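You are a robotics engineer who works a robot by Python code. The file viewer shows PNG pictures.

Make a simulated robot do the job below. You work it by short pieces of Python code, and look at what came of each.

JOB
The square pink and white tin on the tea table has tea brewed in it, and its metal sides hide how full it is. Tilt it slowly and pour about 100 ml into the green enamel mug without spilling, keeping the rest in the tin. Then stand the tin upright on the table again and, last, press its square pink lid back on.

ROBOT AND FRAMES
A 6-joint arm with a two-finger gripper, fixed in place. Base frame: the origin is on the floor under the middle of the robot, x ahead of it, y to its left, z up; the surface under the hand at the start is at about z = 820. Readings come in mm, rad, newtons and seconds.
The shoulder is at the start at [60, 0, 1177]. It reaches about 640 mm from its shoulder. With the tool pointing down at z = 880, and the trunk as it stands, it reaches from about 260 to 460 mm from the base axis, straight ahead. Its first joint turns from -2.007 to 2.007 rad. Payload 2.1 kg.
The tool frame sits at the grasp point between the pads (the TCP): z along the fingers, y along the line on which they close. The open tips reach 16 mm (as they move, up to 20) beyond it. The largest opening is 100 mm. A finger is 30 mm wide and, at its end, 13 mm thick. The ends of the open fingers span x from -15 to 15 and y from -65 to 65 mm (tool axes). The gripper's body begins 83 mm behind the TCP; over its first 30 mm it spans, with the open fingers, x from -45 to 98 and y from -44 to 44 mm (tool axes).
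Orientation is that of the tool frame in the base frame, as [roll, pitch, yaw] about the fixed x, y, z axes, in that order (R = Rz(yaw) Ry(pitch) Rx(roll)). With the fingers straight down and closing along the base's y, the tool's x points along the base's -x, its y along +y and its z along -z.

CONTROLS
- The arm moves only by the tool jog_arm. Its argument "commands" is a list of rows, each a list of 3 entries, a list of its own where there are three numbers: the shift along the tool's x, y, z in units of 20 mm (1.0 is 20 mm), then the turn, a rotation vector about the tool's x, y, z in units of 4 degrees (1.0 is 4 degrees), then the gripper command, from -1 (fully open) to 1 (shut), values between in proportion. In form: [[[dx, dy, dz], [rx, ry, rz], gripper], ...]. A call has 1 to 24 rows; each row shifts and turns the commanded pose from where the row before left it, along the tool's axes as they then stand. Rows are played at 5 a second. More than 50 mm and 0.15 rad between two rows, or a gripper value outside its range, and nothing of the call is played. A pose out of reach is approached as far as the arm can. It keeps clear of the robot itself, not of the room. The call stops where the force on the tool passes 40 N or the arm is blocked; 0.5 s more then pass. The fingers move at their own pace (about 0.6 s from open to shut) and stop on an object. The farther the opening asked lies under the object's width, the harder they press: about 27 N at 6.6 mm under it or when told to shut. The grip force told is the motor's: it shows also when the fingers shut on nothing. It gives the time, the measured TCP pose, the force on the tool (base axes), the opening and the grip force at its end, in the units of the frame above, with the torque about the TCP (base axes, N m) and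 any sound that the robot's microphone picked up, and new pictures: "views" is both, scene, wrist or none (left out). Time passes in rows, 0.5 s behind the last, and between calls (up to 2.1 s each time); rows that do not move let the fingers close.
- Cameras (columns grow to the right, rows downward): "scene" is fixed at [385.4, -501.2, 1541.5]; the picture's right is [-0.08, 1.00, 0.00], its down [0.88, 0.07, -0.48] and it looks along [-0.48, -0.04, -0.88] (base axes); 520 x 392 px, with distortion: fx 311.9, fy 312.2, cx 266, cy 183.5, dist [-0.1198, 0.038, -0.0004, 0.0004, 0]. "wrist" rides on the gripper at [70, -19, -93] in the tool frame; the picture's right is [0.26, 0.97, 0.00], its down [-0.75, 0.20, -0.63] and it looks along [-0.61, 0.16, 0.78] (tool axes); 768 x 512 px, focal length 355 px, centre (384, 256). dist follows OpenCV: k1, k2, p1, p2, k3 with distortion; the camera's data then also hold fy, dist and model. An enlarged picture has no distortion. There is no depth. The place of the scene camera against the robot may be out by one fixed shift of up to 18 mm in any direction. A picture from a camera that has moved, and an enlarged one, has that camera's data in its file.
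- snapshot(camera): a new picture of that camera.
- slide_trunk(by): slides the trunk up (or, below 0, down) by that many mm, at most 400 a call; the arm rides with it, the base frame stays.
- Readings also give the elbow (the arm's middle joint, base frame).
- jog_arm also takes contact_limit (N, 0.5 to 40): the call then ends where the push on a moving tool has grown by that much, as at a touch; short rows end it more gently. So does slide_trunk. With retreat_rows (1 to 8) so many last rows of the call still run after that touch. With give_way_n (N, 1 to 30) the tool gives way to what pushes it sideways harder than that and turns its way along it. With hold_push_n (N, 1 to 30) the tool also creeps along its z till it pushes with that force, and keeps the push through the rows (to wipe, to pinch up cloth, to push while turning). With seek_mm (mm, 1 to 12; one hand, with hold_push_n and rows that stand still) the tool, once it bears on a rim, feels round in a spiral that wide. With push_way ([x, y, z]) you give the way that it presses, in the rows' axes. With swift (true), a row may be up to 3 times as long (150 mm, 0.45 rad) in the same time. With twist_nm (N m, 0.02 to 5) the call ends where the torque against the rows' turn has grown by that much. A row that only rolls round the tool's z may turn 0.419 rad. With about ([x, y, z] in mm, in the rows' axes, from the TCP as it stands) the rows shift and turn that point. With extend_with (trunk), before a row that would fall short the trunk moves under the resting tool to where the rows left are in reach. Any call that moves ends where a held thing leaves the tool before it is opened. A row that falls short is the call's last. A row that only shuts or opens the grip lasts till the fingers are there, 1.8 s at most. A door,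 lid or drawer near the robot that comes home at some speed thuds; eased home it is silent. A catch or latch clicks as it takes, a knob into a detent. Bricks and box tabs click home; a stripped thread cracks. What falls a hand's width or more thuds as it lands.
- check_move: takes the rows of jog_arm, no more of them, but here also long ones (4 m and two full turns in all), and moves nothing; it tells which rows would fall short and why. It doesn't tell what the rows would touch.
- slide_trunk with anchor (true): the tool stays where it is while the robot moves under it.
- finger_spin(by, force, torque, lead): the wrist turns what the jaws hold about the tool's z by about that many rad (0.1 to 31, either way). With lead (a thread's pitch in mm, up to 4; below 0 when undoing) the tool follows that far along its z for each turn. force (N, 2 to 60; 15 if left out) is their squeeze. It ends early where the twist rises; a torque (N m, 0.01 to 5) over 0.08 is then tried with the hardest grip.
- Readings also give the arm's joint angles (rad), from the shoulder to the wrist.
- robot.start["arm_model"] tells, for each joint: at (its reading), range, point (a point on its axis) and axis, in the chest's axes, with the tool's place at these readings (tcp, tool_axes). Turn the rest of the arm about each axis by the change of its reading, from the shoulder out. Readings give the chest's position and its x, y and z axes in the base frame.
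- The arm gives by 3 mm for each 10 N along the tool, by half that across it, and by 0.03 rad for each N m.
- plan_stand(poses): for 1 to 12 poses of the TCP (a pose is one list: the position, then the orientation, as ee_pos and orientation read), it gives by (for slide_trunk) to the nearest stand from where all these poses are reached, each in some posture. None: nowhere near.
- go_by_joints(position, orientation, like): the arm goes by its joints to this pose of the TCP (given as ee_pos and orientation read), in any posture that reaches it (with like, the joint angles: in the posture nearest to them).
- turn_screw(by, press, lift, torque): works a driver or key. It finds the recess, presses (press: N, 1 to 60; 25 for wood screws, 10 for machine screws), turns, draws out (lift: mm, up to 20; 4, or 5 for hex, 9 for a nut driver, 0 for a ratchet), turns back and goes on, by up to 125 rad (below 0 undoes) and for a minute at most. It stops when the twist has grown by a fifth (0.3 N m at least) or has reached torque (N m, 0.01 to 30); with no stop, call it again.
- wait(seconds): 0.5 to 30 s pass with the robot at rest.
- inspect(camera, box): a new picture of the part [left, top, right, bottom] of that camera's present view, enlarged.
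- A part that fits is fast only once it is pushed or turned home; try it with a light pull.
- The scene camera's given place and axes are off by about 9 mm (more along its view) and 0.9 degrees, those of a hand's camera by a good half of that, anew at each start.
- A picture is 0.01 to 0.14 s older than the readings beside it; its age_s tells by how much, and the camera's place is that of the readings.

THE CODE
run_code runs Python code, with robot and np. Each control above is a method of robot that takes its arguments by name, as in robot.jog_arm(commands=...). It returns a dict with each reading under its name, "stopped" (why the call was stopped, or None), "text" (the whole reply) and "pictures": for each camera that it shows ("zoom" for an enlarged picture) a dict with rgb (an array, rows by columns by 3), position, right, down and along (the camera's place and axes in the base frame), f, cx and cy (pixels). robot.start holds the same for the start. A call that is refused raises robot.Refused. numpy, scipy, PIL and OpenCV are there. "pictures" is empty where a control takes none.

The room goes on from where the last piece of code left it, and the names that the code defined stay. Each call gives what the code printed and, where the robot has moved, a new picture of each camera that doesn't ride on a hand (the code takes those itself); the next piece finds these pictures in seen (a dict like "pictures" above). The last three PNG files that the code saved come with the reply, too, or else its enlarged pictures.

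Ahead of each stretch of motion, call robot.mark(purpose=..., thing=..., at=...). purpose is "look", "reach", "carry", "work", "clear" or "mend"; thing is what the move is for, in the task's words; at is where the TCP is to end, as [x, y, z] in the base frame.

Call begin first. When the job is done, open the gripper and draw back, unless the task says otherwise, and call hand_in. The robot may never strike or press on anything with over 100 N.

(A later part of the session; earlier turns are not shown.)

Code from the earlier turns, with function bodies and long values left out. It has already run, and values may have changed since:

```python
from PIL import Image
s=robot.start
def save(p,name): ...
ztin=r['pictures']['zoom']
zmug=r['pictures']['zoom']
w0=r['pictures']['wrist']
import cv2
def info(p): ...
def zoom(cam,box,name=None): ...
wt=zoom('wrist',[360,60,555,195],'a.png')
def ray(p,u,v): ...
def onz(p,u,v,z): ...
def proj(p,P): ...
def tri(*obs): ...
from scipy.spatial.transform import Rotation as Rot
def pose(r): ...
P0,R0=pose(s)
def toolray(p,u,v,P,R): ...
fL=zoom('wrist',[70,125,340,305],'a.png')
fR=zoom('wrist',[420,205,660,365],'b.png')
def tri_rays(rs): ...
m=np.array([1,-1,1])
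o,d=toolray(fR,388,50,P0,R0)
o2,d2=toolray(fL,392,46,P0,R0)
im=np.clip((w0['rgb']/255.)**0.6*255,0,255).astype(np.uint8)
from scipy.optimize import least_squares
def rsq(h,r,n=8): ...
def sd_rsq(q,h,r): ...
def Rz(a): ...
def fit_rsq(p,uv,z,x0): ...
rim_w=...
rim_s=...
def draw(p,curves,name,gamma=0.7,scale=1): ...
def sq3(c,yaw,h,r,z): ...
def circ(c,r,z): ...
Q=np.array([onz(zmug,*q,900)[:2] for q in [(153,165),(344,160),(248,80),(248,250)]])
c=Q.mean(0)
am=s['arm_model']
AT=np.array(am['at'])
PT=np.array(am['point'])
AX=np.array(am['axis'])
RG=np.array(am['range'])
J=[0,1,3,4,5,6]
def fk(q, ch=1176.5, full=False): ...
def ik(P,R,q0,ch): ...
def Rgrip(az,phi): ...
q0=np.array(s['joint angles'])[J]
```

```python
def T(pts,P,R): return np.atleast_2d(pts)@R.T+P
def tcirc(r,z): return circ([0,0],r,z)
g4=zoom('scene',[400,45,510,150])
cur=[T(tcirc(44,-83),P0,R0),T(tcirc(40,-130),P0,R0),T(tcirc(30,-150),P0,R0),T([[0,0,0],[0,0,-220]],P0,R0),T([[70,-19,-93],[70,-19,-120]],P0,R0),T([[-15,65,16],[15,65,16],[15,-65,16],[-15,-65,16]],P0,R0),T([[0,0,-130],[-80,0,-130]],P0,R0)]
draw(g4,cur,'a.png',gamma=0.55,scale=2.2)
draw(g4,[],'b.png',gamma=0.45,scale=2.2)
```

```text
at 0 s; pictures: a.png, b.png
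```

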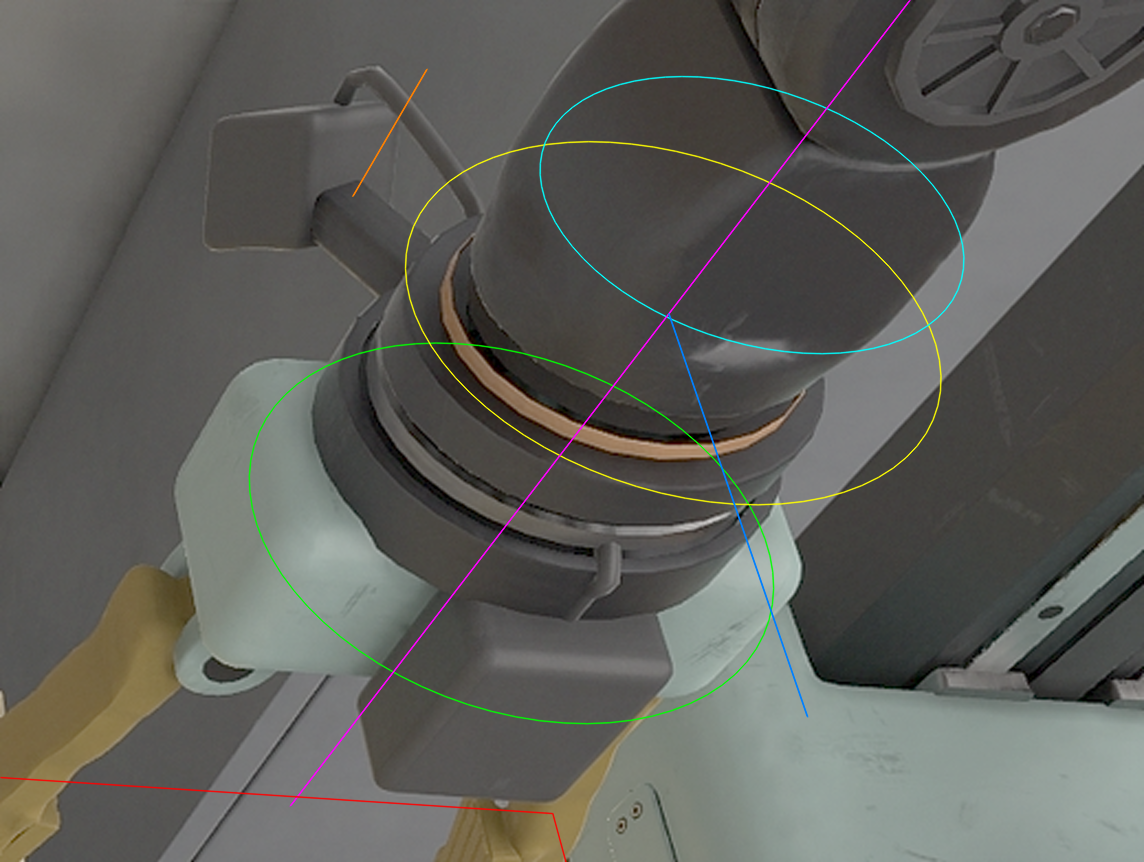

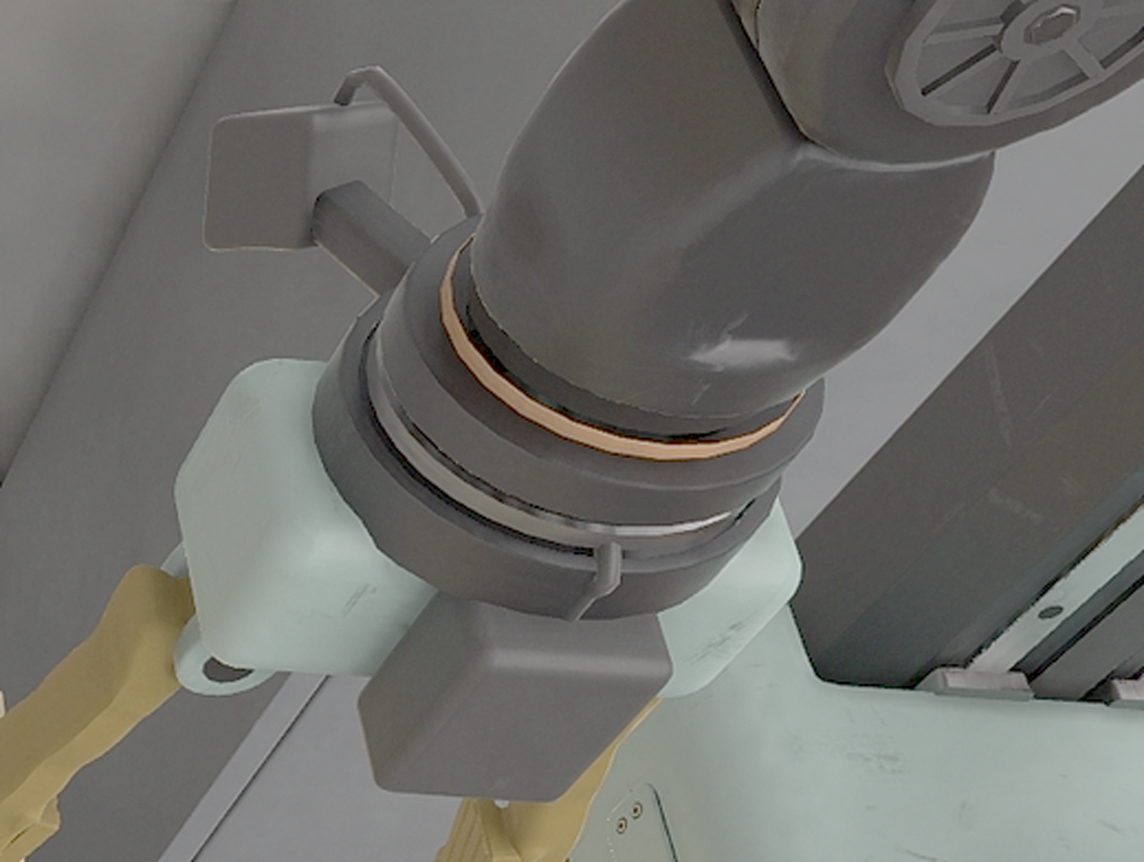

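```python
def rows_from(P,R,poses,g):
    rows=[]
    for i,(p,r) in enumerate(poses):
        d=R.T@(np.array(p)-P)/20; w=np.degrees(Rot.from_matrix(R.T@r).as_rotvec())/4
        gi=g[i] if hasattr(g,'__len__') else g
        rows.append([[float(v) for v in d],[float(v) for v in w],float(gi)]); P,R=np.array(p,float),r
    return rows
def ease(n,a=0.25):
    t=(np.arange(n)+0.5)/n; v=np.minimum(1,np.minimum(t,1-t)/a+0.1); c=np.cumsum(v); return c/c[-1]
def bez(pts,t):
    pts=[np.array(p,float) for p in pts]
    while len(pts)>1: pts=[(1-t)*a+t*b for a,b in zip(pts,pts[1:])]
    return pts[0]
def chk(poses,q,ch,show=True):
    for p,r in poses:
        q,e=ik(np.array(p),r,q,ch)
        if show: print(np.round(p,1),q,round(e,1))
    return q
path=[(bez([[80,-275.2,1061],[150,-225,1040],[225,-194,985],[195,-194,918]],t),Rgrip(180,90-60*t)) for t in ease(14)]
chk(path,q0,1086.5)
rows=rows_from(P0+[0,0,-90],R0,path,-1)
print(max(np.linalg.norm(r[0])*20 for r in rows),max(np.radians(np.linalg.norm(r[1])*4) for r in rows))
def pl(P,R): return [float(v) for v in P]+[float(v) for v in Rot.from_matrix(R).as_euler('xyz')]
print(robot.plan_stand(poses=[pl(*path[-1]),pl([116,-194,878],Rgrip(180,15))])['text'])
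print(robot.check_move(commands=rows)['text'])
```

```text
[  84.6 -272.  1059.6] [ 1.463  0.188  1.608 -0.023  1.347 -1.457] 0.0
[  94.5 -265.1 1056.2] [ 1.383  0.173  1.649 -0.073  1.334 -1.365] 0.0
[ 109.8 -255.  1050.1] [ 1.258  0.169  1.693 -0.146  1.328 -1.22 ] 0.0
[ 128.  -243.6 1041.2] [ 1.11   0.196  1.72  -0.223  1.34  -1.047] 0.0
[ 145.3 -233.2 1031. ] [ 0.976  0.256  1.718 -0.283  1.369 -0.89 ] 0.0
[ 161.1 -223.9 1019.5] [ 0.86   0.342  1.689 -0.326  1.41  -0.758] 0.0
[ 175.  -215.8 1006.8] [ 0.764  0.447  1.639 -0.356  1.458 -0.651] 0.0
[ 186.5 -208.9  992.9] [ 0.689  0.565  1.57  -0.377  1.512 -0.568] 0.0
[ 195.1 -203.2  978.1] [ 0.63   0.692  1.489 -0.395  1.569 -0.504] 0.0
[ 200.3 -198.8  962.3] [ 0.587  0.822  1.4   -0.411  1.628 -0.457] 0.0
[ 201.7 -195.8  945.7] [ 0.558  0.954  1.308 -0.43   1.685 -0.423] 0.0
[ 199.7 -194.4  931.7] [ 0.543  1.062  1.235 -0.448  1.728 -0.402] 0.0
[ 196.8 -194.   922.4] [ 0.539  1.131  1.19  -0.462  1.754 -0.391] 0.0
[ 195. -194.  918.] [ 0.537  1.163  1.17  -0.469  1.765 -0.387] 0.0
23.283615308975307 0.09373891123243235
by: -200.0
every row is in reach
at 0 s; pictures: scene
```

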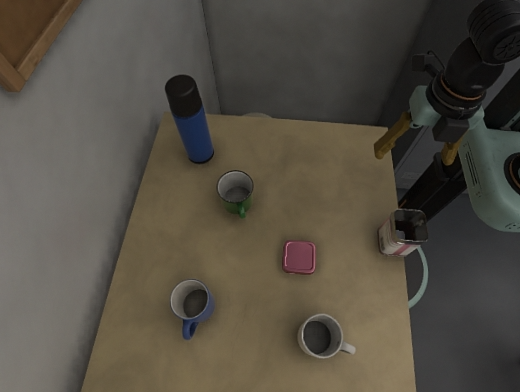

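```python
Pg=np.array([121,-194,878.])
for dz in (60,90,120,160,200):
    ps=[(p+[0,0,dz],r) for p,r in path[3::3]+[path[-1]]]+[(path[-1][0]*(1-t)+Pg*t+[0,0,dz],Rgrip(180,30-15*t)) for t in (.25,.5,.75,1)]
    print(dz,robot.check_move(commands=rows_from(P0,R0,ps,-1))['text'])
def pour_pose(lip,azp,th,psi=55,phi=15,liph=47,sgn=1):
    # azp: pouring azimuth; gripper azimuth = azp - sgn*psi
    az=azp-sgn*psi; Rg=Rgrip(az,phi)
    a=np.array([np.cos(np.radians(az)),np.sin(np.radians(az)),0]);b=sgn*np.cross([0,0,1],a)
    p=np.array([np.cos(np.radians(azp)),np.sin(np.radians(azp)),0])
    l=23.5*(a+b)+13*p+[0,0,liph]-3*a
    Rt=Rot.from_rotvec(np.cross([0,0,1],p)*np.radians(th)).as_matrix()
    return np.array(lip)-Rt@l,Rt@Rg
for dz in (60,90,120,160,200):
  for sgn,azp in ((1,-25),(-1,-155)):
    ps=[pour_pose([45-sgn*10,-587,z],azp,th,sgn=sgn) for th,z in ((0,1010),(20,980),(40,945),(55,930),(65,922),(72,918))]
    print(dz,sgn,robot.check_move(commands=rows_from(P0,R0,[(p+[0,0,dz],r) for p,r in ps],-1))['text'])
    if dz==90: chk(ps,np.array([1.5,1.2,.8,0,-.2,0]),1086.5)
```

```text
60 every row is in reach
90 every row is in reach
120 every row is in reach
160 every row is in reach
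200 every row is in reach
60 1 would fall short: row 1, 2, 3 (row 1: joint 4 at its end (1 is at the shoulder); short by 100.0 mm and 0.628 rad; another posture of the arm reaches the last pose; with extend_with the robot looks for a place from which the rows are in reach)
60 -1 would fall short: row 3, 4, 5, 6 (row 3: joint 4 at its end (1 is at the shoulder); short by 5.0 mm and 0.122 rad; another posture of the arm reaches the last pose; with extend_with the robot looks for a place from which the rows are in reach)
90 1 would fall short: row 1, 2, 3, 6 (row 1: joint 4 at its end (1 is at the shoulder); short by 91.0 mm and 0.593 rad; another posture of the arm reaches the last pose; with extend_with the robot looks for a place from which the rows are in reach)
[  -3.5 -565.4  963. ] [1.846 1.15  1.25  2.409 0.678 0.487] 0.0
[ -15.6 -559.7  950.9] [1.81  1.074 1.263 2.385 0.403 0.264] 0.0
[ -21.5 -557.   937.3] [ 1.728  1.068  1.198  2.862  0.112 -0.427] 0.1
[ -21.4 -557.1  939.1] [ 1.645  1.089  1.085  1.867 -0.191  0.411] 0.0
[ -19.1 -558.1  942. ] [ 1.584  1.137  0.957  2.052 -0.375  0.11 ] 0.0
[ -16.4 -559.4  945.3] [ 1.541  1.193  0.827  2.114 -0.516 -0.043] 0.0
90 -1 would fall short: row 3, 4, 5, 6 (row 3: joint 4 at its end (1 is at the shoulder); short by 4.0 mm and 0.105 rad; another posture of the arm reaches the last pose; with extend_with the robot looks for a place from which the rows are in reach)
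[  93.5 -565.4  963. ] [ 1.376  1.121  1.318 -2.551  0.677 -0.382] 0.0
[ 105.6 -559.7  950.9] [ 1.411  1.048  1.321 -2.595  0.394 -0.097] 0.0
[ 111.5 -557.   937.3] [ 1.465  1.058  1.202 -2.862  0.089  0.399] 8.5
[ 111.4 -557.1  939.1] [ 1.574  1.083  1.098 -1.806 -0.25  -0.518] 0.0
[ 109.1 -558.1  942. ] [ 1.632  1.141  0.947 -2.031 -0.436 -0.173] 0.0
[ 106.4 -559.4  945.3] [ 1.673  1.21   0.791 -2.115 -0.582  0.009] 0.0
120 1 would fall short: row 1, 2, 3, 5, 6 (row 1: joint 4 at its end (1 is at the shoulder); short by 87.0 mm and 0.576 rad; another posture of the arm reaches the last pose; with extend_with the robot looks for a place from which the rows are in reach)
120 -1 would fall short: row 3, 4, 5, 6 (row 3: joint 4 at its end (1 is at the shoulder); short by 3.0 mm and 0.07 rad; another posture of the arm reaches the last pose; with extend_with the robot looks for a place from which the rows are in reach)
160 1 would fall short: row 1, 2, 3, 4, 5, 6 (row 1: joint 4 at its end (1 is at the shoulder); short by 80.0 mm and 0.541 rad; another posture of the arm reaches the last pose; with extend_with the robot looks for a place from which the rows are in reach)
160 -1 would fall short: row 3, 4, 5, 6 (row 3: the arm can't take that pose from this posture; short by 4.0 mm and 0.087 rad; another posture of the arm reaches the last pose; with extend_with the robot looks for a place from which the rows are in reach)
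200 1 would fall short: row 1, 2, 3, 4, 5, 6 (row 1: the arm can't take that pose from this posture; short by 85.0 mm and 0.576 rad; another posture of the arm reaches the last pose; with extend_with the robot looks for a place from which the rows are in reach)
200 -1 every row is in reach
at 0 s; pictures: scene
```

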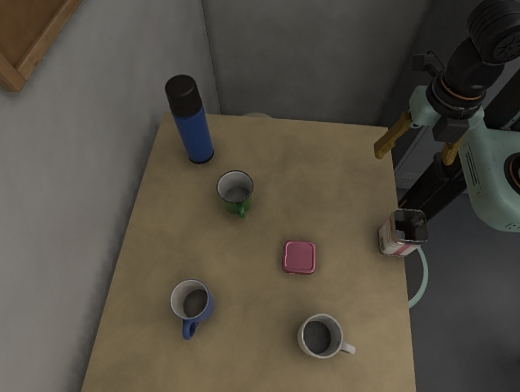

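```python
robot.mark(purpose='reach',thing='square pink and white tin',at=[121,-194,878])
r=robot.slide_trunk(by=-120); print(r['text'])
P1,R1=pose(r)
w1=robot.snapshot(camera='wrist')['pictures']['wrist']
def boxaround(p,pts,m=12,W=768,H=512):
    uv=proj(p,pts);l,t=uv.min(0)-m;rr,b=uv.max(0)+m
    return [int(max(0,l)),int(max(0,t)),int(min(W,rr)),int(min(H,b))]
try:
    wt1=zoom('wrist',boxaround(w1,np.r_[sq3([118,-194],0,40,13,925),sq3([118,-194],0,40,13,820)]))
    wl1=zoom('wrist',boxaround(w1,sq3([176,-432],0,42,13,828)))
except Exception as e: print(e)
path=[(bez([P1,[150,-225,1025],[225,-194,985],[195,-194,918]],t),Rgrip(180,90-60*t)) for t in ease(14)]
rows=rows_from(P1,R1,path,-1)
c=robot.check_move(commands=rows)['text'];print(c)
if 'every row' in c:
    r=robot.jog_arm(commands=rows,views='wrist'); print(r['text']); P2,R2=pose(r); w2=r['pictures']['wrist']; save(w2,'b.png')
save(w1,'a.png')
```

```text
t: 2.1
ee_pos: [79.7, -274.4, 1032.0]
orientation: [3.141, 0.0, 3.142]
contact_force: [-0.7, 0.4, 0.8]
torque: [-0.03, 0.01, 0.0]
grip_width: 100.2
gripper_force: 0.1
joint angles: [1.499, 0.197, 0.0, 1.583, 0.0, 1.361, -1.499]
elbow: [66.1, -74.4, 1264.4]
trunk travel left (down, up): [-692.0, 298.0]
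chest position: [-1.2, 0.3, 1056.2]
chest axes: [[1.0, 0.0, 0.0001], [0.0, 1.0, 0.0], [-0.0001, 0.0, 1.0]]
every row is in reach
t: 5.1
ee_pos: [195.3, -194.1, 918.5]
orientation: [-3.138, -1.046, 3.139]
contact_force: [0.1, -0.6, -0.3]
torque: [-0.01, 0.01, -0.03]
grip_width: 100.2
gripper_force: 0.0
joint angles: [0.539, 1.07, 0.0, 1.199, -0.476, 1.82, -0.415]
elbow: [238.2, -103.0, 1135.9]
joints allow a turn about the tool's z of: [3.316, -2.443]
trunk travel left (down, up): [-692.0, 298.0]
chest position: [-1.0, 0.3, 1056.1]
chest axes: [[1.0, 0.0, -0.0001], [0.0, 1.0, 0.0], [0.0001, 0.0, 1.0]]
at 5 s; pictures: scene, b.png, a.png
```

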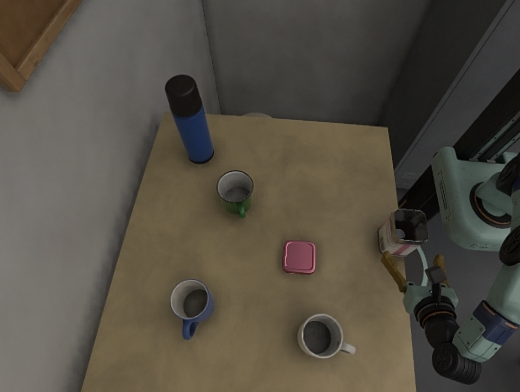

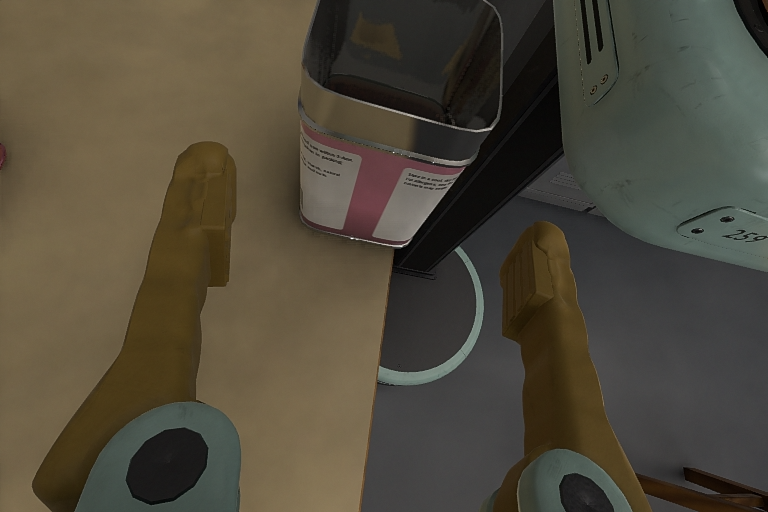

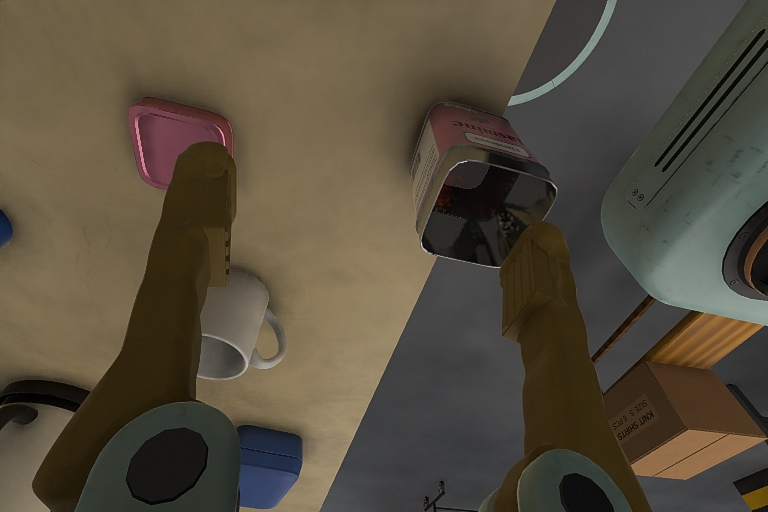

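```python
wt2=zoom('wrist',[210,0,594,256])
draw(wt2,[],'a.png',scale=2); draw(wt1,[],'b.png',scale=2); draw(wt,[],'c.png',scale=2)
print(info(wt2),info(wt1))
s2=seen['scene']; sg2=zoom('scene',[365,200,485,320])
```

```text
{'position': array([ 240.8, -215. , 1025.1]), 'right': array([-0.128,  0.966,  0.223]), 'down': array([ 0.921,  0.199, -0.336]), 'along': array([-0.369,  0.163, -0.915]), 'f': 710.7, 'cx': 348.0, 'cy': 512.0, 'age_s': 0.023} {'position': array([   9.3, -293.2, 1125.7]), 'right': array([-0.257,  0.967, -0.001]), 'down': array([0.751, 0.2  , 0.629]), 'along': array([ 0.609,  0.161, -0.777]), 'f': 942.7, 'cx': 114.7, 'cy': 443.0, 'age_s': 0.049}
at 5 s; pictures: a.png, b.png, c.png
```

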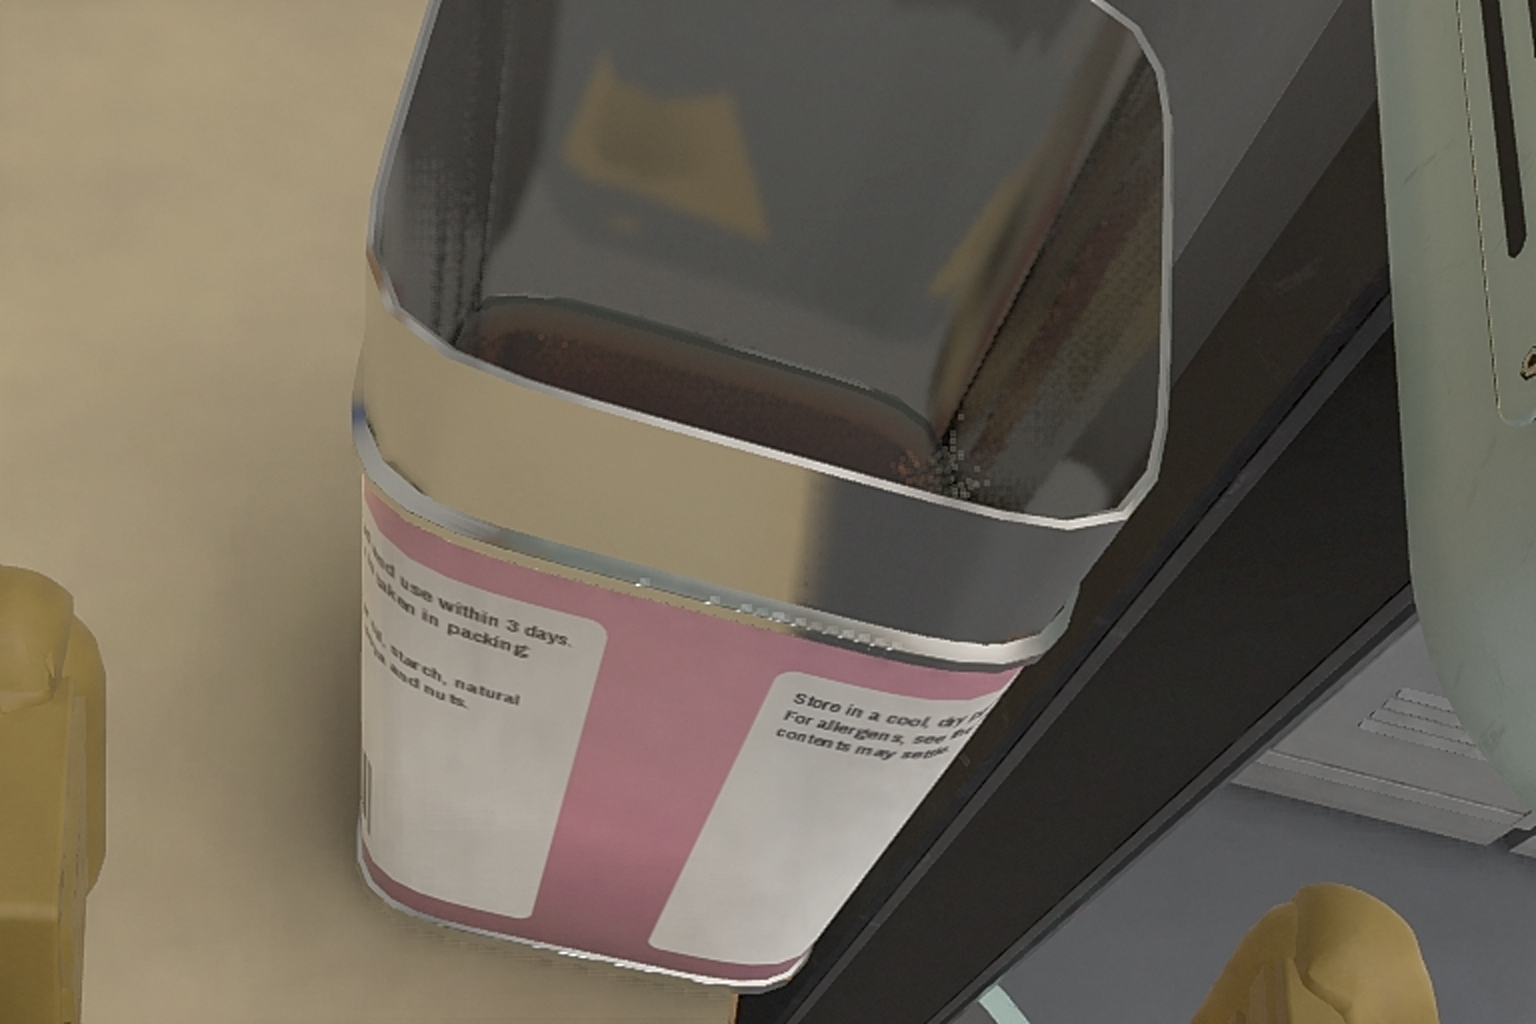

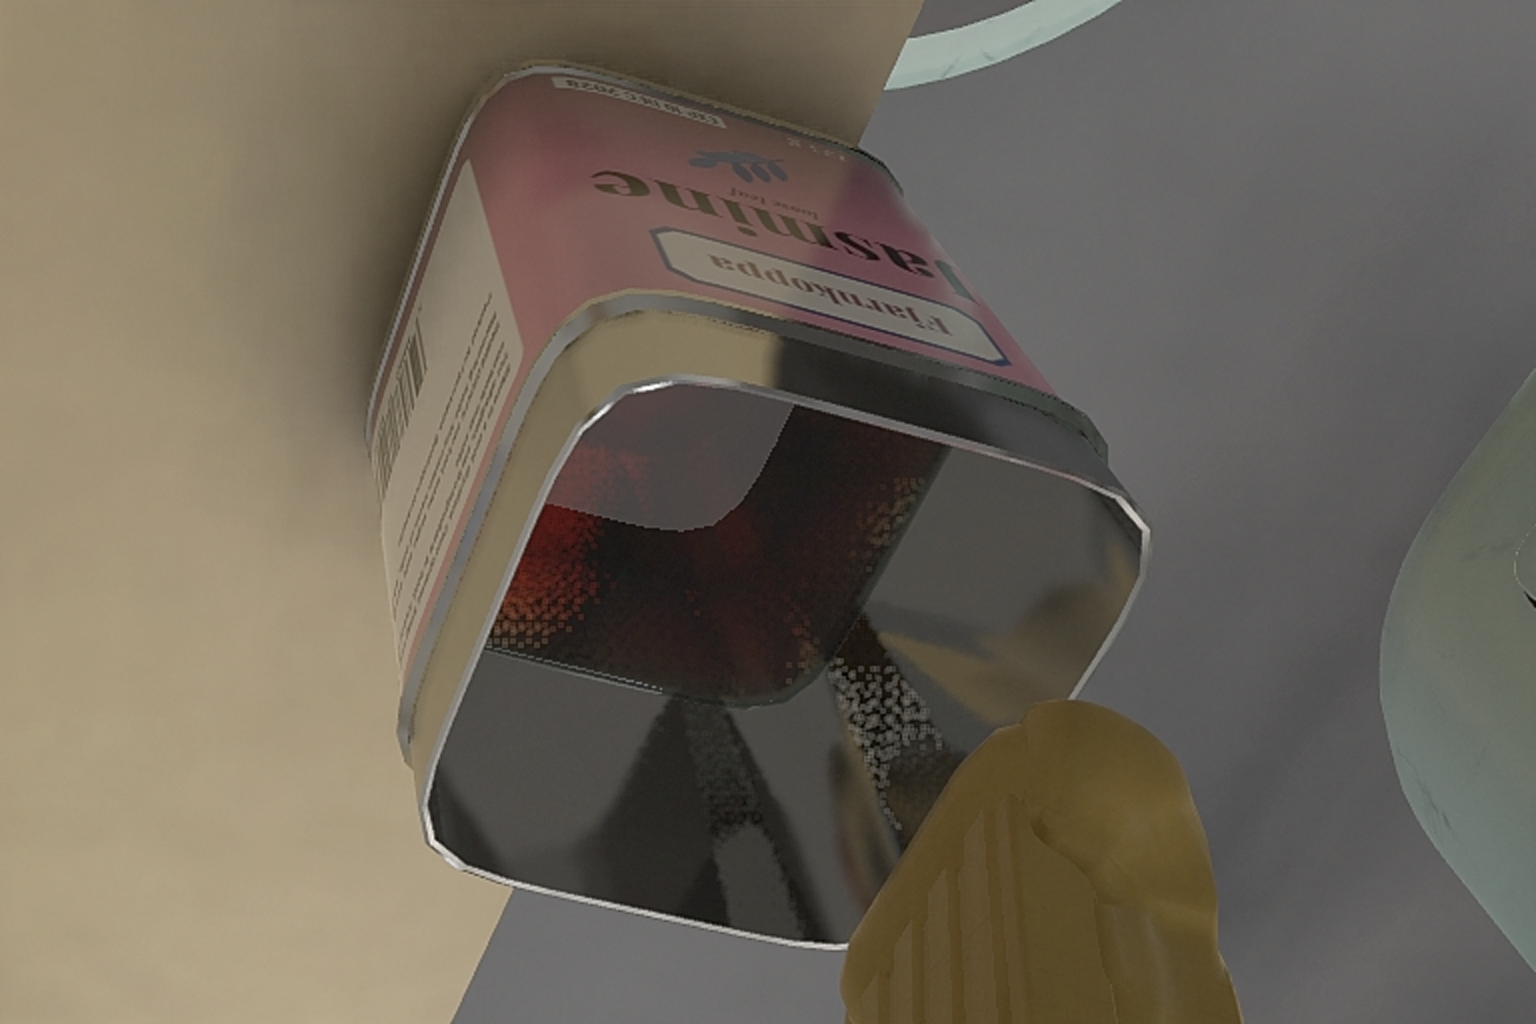

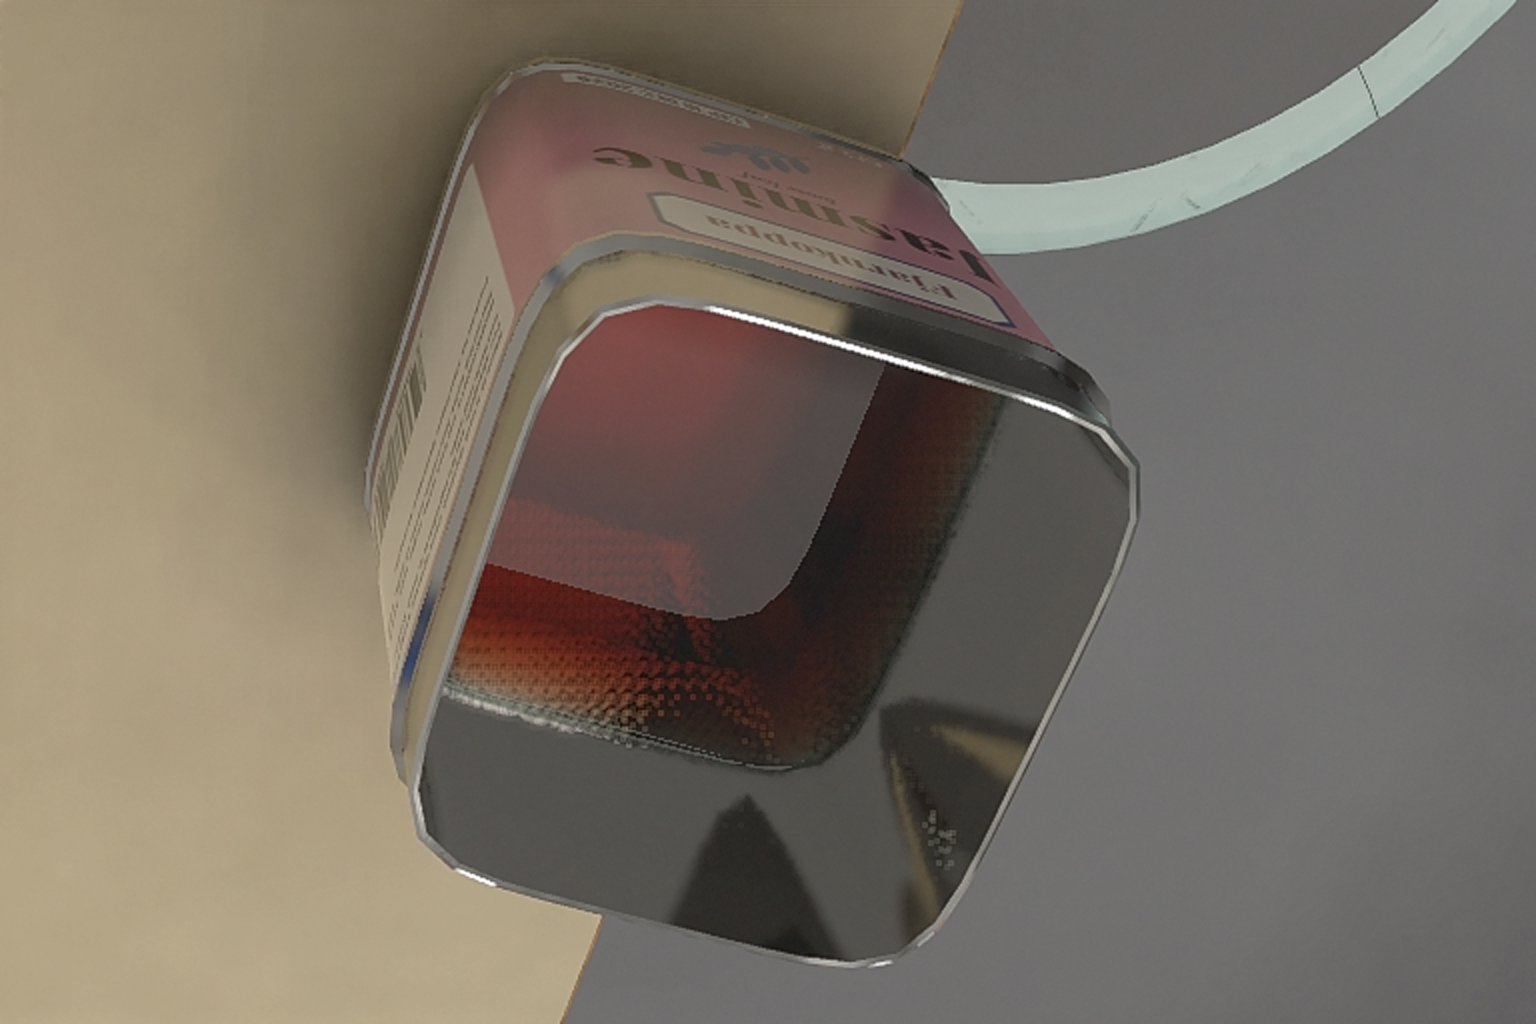

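```python
def h2(L,sc=2): return [((u+.5)/sc-.5,(v+.5)/sc-.5) for u,v in L]
def CM(p):
    M=np.c_[p['right'],p['down'],p['along']];U,_,V=np.linalg.svd(M);return U@V
def corr(p,c,dp=(0,0,0)):
    M=CM(p);M2=M@Rot.from_rotvec(np.radians(c[3:6])).as_matrix()
    q=dict(p);q['position']=np.array(p['position'])+M@c[:3]+dp;q['right'],q['down'],q['along']=M2.T;return q
for p,P,R in ((w0,P0,R0),(w1,P1,R1),(w2,P2,R2)): print(R.T@(p['position']-P))
camT=np.mean([R.T@(p['position']-P) for p,P,R in ((w0,P0,R0),(w1,P1,R1),(w2,P2,R2))],0); camT=(camT+[70,-19,-93])/2
camR=Rot.from_matrix([R.T@CM(p) for p,R in ((w0,R0),(w1,R1),(w2,R2))]).mean().as_matrix()
def intool(p):
    q=dict(p);q['position']=camT;q['right'],q['down'],q['along']=camR.T;return q
rimO=[(wt,h2([(660,301),(710,309),(850,346),(1000,391),(1055,409),(1103,432),(1133,469),(1134,518),(1085,641),(1020,773),(972,870),(935,930),(888,962),(830,962),(700,932),(560,898),(497,883),(455,868),(424,835),(415,790),(440,700),(490,543),(535,402),(561,352),(603,315)])),
(wt1,h2([(675,380),(730,385),(860,418),(1000,456),(1070,475),(1118,495),(1146,528),(1143,572),(1110,635),(1078,692),(810,944),(700,922),(560,892),(500,879),(461,865),(432,841),(425,807),(445,745),(500,600),(555,470),(582,428),(622,394)])),
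(wt2,h2([(430,10),(403,105),(378,200),(373,250),(392,308),(448,350),(530,383),(700,433),(850,476),(980,511),(1063,524),(1123,515),(1153,473),(1163,400),(1166,250),(1167,125),(1160,75),(1138,30),(1100,3)]))]
baseO=[(wt,h2([(560,59),(700,95),(850,140),(510,72),(470,120),(420,290),(372,460)])),
(wt1,h2([(540,61),(680,96),(820,135),(497,77),(460,125),(415,265),(371,405)])),
(wt2,h2([(357,865),(375,895),(420,918),(560,955),(700,985),(750,993),(790,984)]))]
levO=[(wt,h2([(450,690),(560,722),(700,757),(780,772),(830,760),(866,725),(930,585),(1000,410)])),
(wt1,h2([(490,651),(600,678),(700,702),(750,708),(795,696),(870,595),(945,460)])),
(wt2,h2([(480,303),(520,295),(580,303),(700,338),(850,382),(900,402),(932,432)]))]
botO=[(wt,h2([(490,565),(600,594),(680,615),(720,620),(760,610),(790,585),(840,475),(882,375)])),
(wt1,h2([(550,504),(620,521),(680,531),(715,525),(742,505),(770,455),(793,410)]))]
fing=[((372,275),(441,287)),((263,417),(445,459)),((357,110),(447,127)),((427,293),(378,287)),((311,437),(394,460))]
def fingpts(c):
    a,b=corr(intool(fR),c),corr(intool(fL),c);out=[];res=[]
    for u,v in fing:
        o,d=ray(a,*u);o2,d2=ray(b,*v);X,_=tri_rays([(o,d),(o2*m,d2*m)]);out.append(X)
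        n=np.cross(d,d2*m);res.append((o-o2*m)@n/np.linalg.norm(n))
    return np.array(out),np.array(res)
def sqres(p,uv,cx,cy,yaw,h,r,z):
    Q=np.array([onz(p,u,v,z)[:2] for u,v in uv]);return sd_rsq((Q-[cx,cy])@Rz(yaw)[:2,:2],h,r)
def F(x):
    c=x[:6];cx,cy,yaw,h,r,zt,zb,zl,zi,hb=x[6:16];dp=x[16:].reshape(3,3);res=[c[:3]/3,c[3:]/0.35,dp.ravel()/0.4,[(hb-1.3)/0.4]]
    for O,z,dh,sg in ((rimO,zt,0,.25),(baseO,zb+1,hb,.4),(levO,zl,-.4,.5),(botO,zi,-.4,.4)):
        for i,(p,uv) in enumerate(O): res.append(sqres(corr(p,c,dp[i]),uv,cx,cy,yaw,h+dh,r+dh,z)/sg)
    X,e=fingpts(c);res+=[e/0.3,[(X[0,0]+X[1,0])/0.8,(X[0,1]-X[1,1])/.5,(X[0,2]-X[1,2])/.8]]
    return np.concatenate(res)
sol=least_squares(F,np.r_[np.zeros(6),118,-194,0,36.5,13,925,820,860,821,1.3,np.zeros(9)])
sd=np.sqrt(np.diag(np.linalg.inv(sol.jac.T@sol.jac)))
print(sol.x[:6],sd[:6]);print(sol.x[6:16],sd[6:16]);print(sol.x[16:],np.std(sol.fun));print(fingpts(sol.x[:6]))
cw=sol.x[:6];tx,ty,tyaw,th_,tr_,zt,zb,zl,zi,hb=sol.x[6:16]
cur=[sq3([tx,ty],tyaw,th_,tr_,zt),sq3([tx,ty],tyaw,th_+hb,tr_+hb,zb+1),sq3([tx,ty],tyaw,th_-.4,tr_,zl),sq3([tx,ty],tyaw,th_-.4,tr_,zi),sq3([tx,ty],tyaw,th_+.4,tr_,zt-15)]
draw(corr(wt2,cw),cur,'a.png',scale=1.5);draw(corr(wt1,cw),cur,'b.png',scale=1.5)
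```

```text
[ 69.907 -17.417 -92.71 ]
[ 70.408 -18.716 -93.711]
[ 69.43  -21.115 -92.759]
[ 1.706 -0.597  2.45  -0.205 -0.354  0.004] [0.192 0.944 1.012 0.052 0.077 0.068]
[ 116.015 -197.689   -0.002   35.436   13.018  932.437  822.779  875.676  818.595    1.732] [0.74  0.42  0.002 0.15  0.2   0.531 1.045 0.547 0.744 0.23 ]
[-0.329 -0.598 -0.35   0.371  0.13   0.342 -0.043  0.468  0.008] 0.8256708851766429
(array([[ 10.736,  42.986, -17.918],
       [-10.744,  43.066, -17.665],
       [  9.838,  52.099,  10.902],
       [ 11.095,  47.499, -19.69 ],
       [ -9.568,  47.022, -20.132]]), array([-0.394,  0.122, -0.05 ,  0.096, -0.026]))
at 5 s; pictures: a.png, b.png
```

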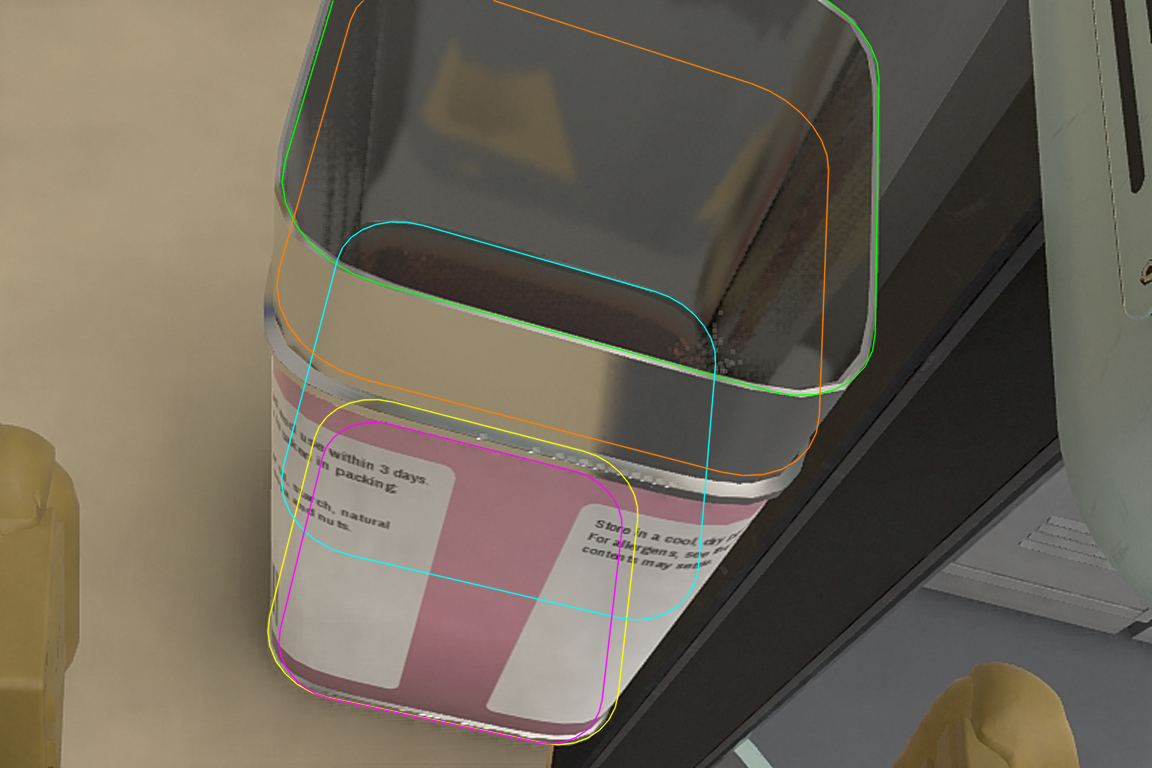

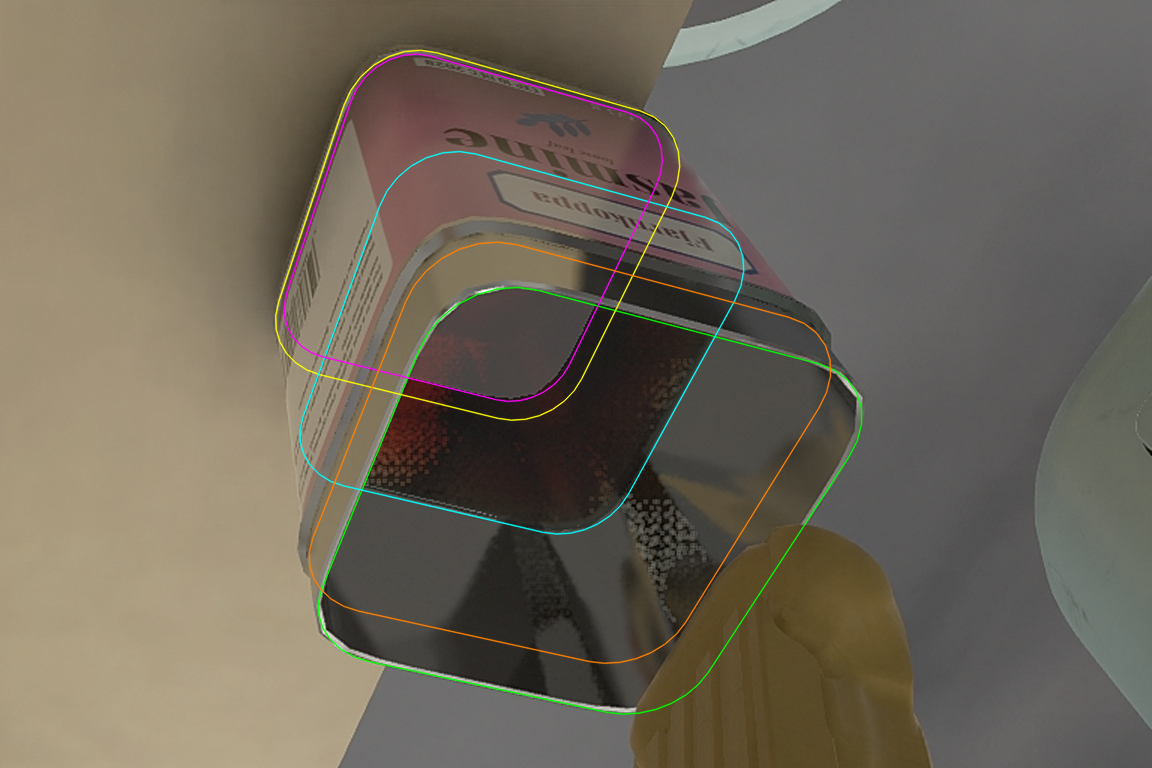

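```python
def est(r,p=None):
    if p is None: p=r['pictures']['wrist']
    R=CM(p)@camR.T; return p['position']-R@camT,R
P2e,R2e=est(None,w2); print(P2e,P2,np.degrees(Rot.from_matrix(R2e@Rgrip(180,30).T).as_rotvec()),np.degrees(Rot.from_matrix(R2@Rgrip(180,30).T).as_rotvec()))
def wcam(P,R):
    q={k:w0[k] for k in ('f','cx','cy')};q['position']=P+R@camT;q['right'],q['down'],q['along']=(R@camR).T;return corr(q,cw)
for zg in (870,878,886):
    for sgn,azp in ((1,-35),(-1,-170)):
        p=np.array([np.cos(np.radians(azp)),np.sin(np.radians(azp)),0]);mc=np.array([48,-592,900.])
        lip=mc-12*p+[0,0,35]
        P,R=pour_pose(lip,azp,57,psi=50,liph=932-zg,sgn=sgn)
        print(zg,sgn,proj(wcam(P,R),[lip,mc,mc+40*p,mc-[0,0,60]]).ravel())
Pg=np.array([113.5,-197.6,874.])
path=[(bez([P2e,[165,-197.6,890],Pg],t),Rgrip(180,30-15*t)) for t in ease(12)]
qg=chk(path,np.array(r['joint angles'])[J],1056)
rows=rows_from(P2e,Rgrip(180,30),path,-1)
print(robot.check_move(commands=rows)['text'])
```

```text
[ 195.201 -195.887  918.017] [ 195.3 -194.1  918.5] [ 0.024  0.012 -0.034] [-0.103 -0.068  0.03 ]
870 1 [ 311.906  -46.779  222.341  -65.505  142.617 -317.788  155.088  -12.717]
870 -1 [579.963  42.369 618.119  64.262 747.33  -63.382 613.788 123.517]
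878 1 [ 309.128   -5.235  225.64   -29.549  153.095 -252.439  160.516   10.838]
878 -1 [559.605  73.38  599.994  87.646 718.627 -28.724 601.23  137.73 ]
886 1 [ 306.738   30.513  228.549    2.159  162.034 -196.685  165.473   32.35 ]
886 -1 [541.793 100.511 583.687 108.684 693.212   1.963 589.568 150.928]
[ 193.5 -196.   916.5] [ 0.543  1.077  1.2   -0.482  1.819 -0.417] 0.0
[ 189.6 -196.2  913.1] [ 0.546  1.089  1.213 -0.489  1.812 -0.41 ] 0.0
[ 183.1 -196.5  907.9] [ 0.552  1.106  1.233 -0.5    1.799 -0.398] 0.0
[ 175.8 -196.7  902.7] [ 0.56   1.124  1.257 -0.512  1.786 -0.384] 0.0
[ 168.  -197.   897.7] [ 0.568  1.142  1.282 -0.525  1.771 -0.369] 0.0
[ 159.7 -197.2  893. ] [ 0.577  1.159  1.309 -0.538  1.756 -0.354] 0.0
[ 150.9 -197.3  888.5] [ 0.587  1.175  1.337 -0.553  1.741 -0.337] 0.0
[ 141.7 -197.5  884.4] [ 0.599  1.192  1.366 -0.568  1.724 -0.32 ] 0.0
[ 132.1 -197.5  880.4] [ 0.612  1.208  1.396 -0.585  1.708 -0.302] 0.0
[ 122.6 -197.6  877. ] [ 0.625  1.223  1.424 -0.601  1.692 -0.283] 0.0
[ 116.3 -197.6  874.9] [ 0.635  1.233  1.443 -0.613  1.682 -0.271] 0.0
[ 113.5 -197.6  874. ] [ 0.639  1.237  1.452 -0.618  1.677 -0.265] 0.0
every row is in reach
at 5 s; pictures: scene
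```

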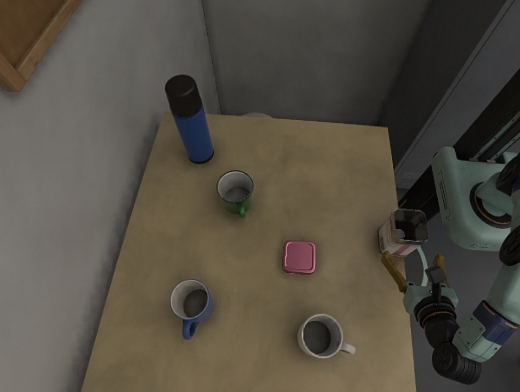

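```python
Pg=np.array([113.5,-197.6,879.])
robot.mark(purpose='reach',thing='square pink and white tin',at=Pg.tolist())
path=[(bez([P2e,[165,-197.6,893],Pg],t),Rgrip(180,30-15*t)) for t in ease(11)]
rows=rows_from(P2e,Rgrip(180,30),path,-1)
r=robot.jog_arm(commands=rows,views='wrist'); print(r['text']); w3=r['pictures']['wrist']; P3,R3=est(r); print(P3)
draw(corr(w3,cw),cur,'a.png',scale=1.6)
zoom('scene',[360,195,480,315],'b.png')
```

```text
t: 7.8
ee_pos: [113.2, -196.7, 878.6]
orientation: [-3.141, -1.308, -3.141]
contact_force: [0.1, 1.2, 0.1]
torque: [0.0, -0.02, -0.01]
grip_width: 100.2
gripper_force: 0.0
joint angles: [0.634, 1.218, 0.0, 1.473, -0.618, 1.676, -0.264]
elbow: [232.8, -126.6, 1107.8]
joints allow a turn about the tool's z of: [3.142, -2.618]
trunk travel left (down, up): [-692.0, 298.0]
chest position: [-1.0, 0.3, 1056.1]
chest axes: [[1.0, 0.0, -0.0001], [0.0, 1.0, 0.0], [0.0001, 0.0, 1.0]]
[ 113.597 -195.411  879.213]
at 8 s; pictures: scene, a.png, b.png
```

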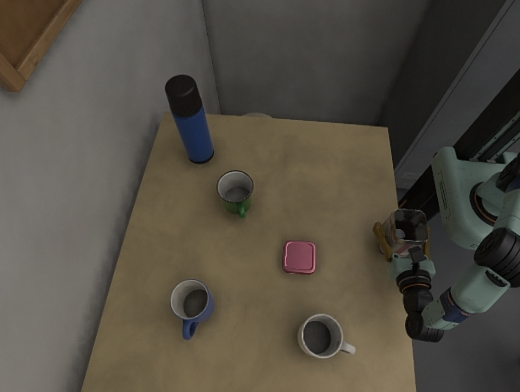

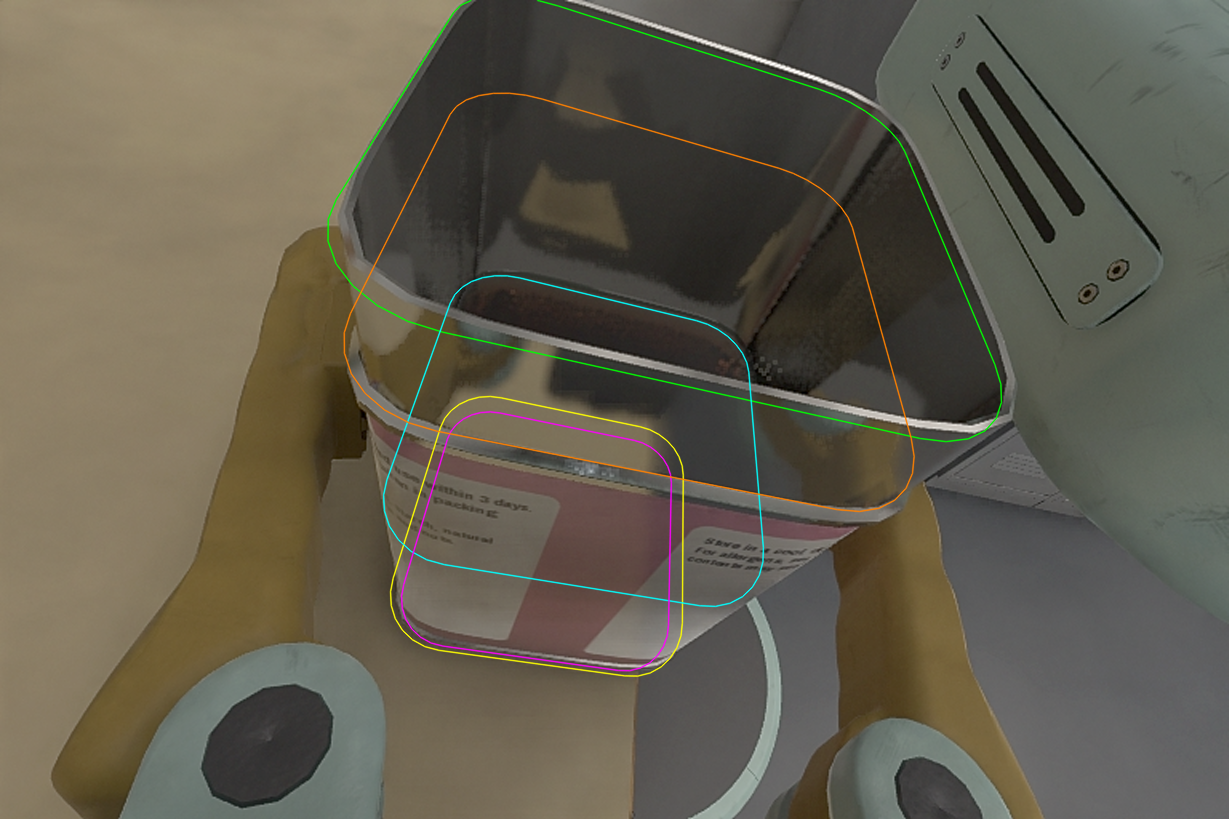

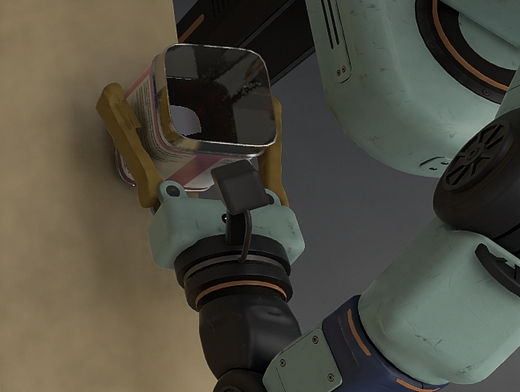

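```python
f0=robot.wait(seconds=2); print(f0['text'])
Z=[0,0,0]
r=robot.jog_arm(commands=[[Z,Z,-0.78],[Z,Z,-0.62],[Z,Z,-0.45],[Z,Z,0.0]],views='wrist'); print(r['text']); w4=r['pictures']['wrist']; P4,R4=est(r); print(P4)
draw(w4,[],'a.png',scale=2)
draw(w3,[],'c.png',scale=2)
sg4=zoom('scene',[360,195,480,315],'b.png')
```

```text
t: 9.8
ee_pos: [113.2, -196.8, 878.7]
orientation: [-3.139, -1.308, -3.141]
contact_force: [1.0, 0.1, 0.8]
mean force: [0.11, 0.02, 0.02]
torque: [-0.01, 0.02, 0.01]
grip_width: 100.2
gripper_force: 0.0
joint angles: [0.634, 1.216, 0.0, 1.475, -0.618, 1.676, -0.264]
elbow: [232.8, -126.6, 1107.8]
trunk travel left (down, up): [-692.0, 298.0]
chest position: [-1.1, 0.3, 1056.1]
chest axes: [[1.0, 0.0, 0.0], [0.0, 1.0, 0.0], [0.0, 0.0, 1.0]]
t: 11.6
ee_pos: [113.3, -196.8, 878.7]
orientation: [-3.137, -1.309, 3.135]
contact_force: [0.8, -1.1, -0.1]
mean force: [-0.05, -0.17, 0.3]
torque: [-0.04, 0.04, -0.1]
grip_width: 82.9
gripper_force: 24.4
joint angles: [0.637, 1.218, 0.0, 1.468, -0.614, 1.679, -0.265]
elbow: [232.8, -126.6, 1107.8]
joints allow a turn about the tool's z of: [3.142, -2.618]
trunk travel left (down, up): [-692.0, 298.0]
chest position: [-1.1, 0.3, 1056.1]
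chest axes: [[1.0, 0.0, 0.0], [0.0, 1.0, 0.0], [0.0, 0.0, 1.0]]
[ 113.62  -195.09   877.926]
at 12 s; pictures: scene, a.png, c.png, b.png
```

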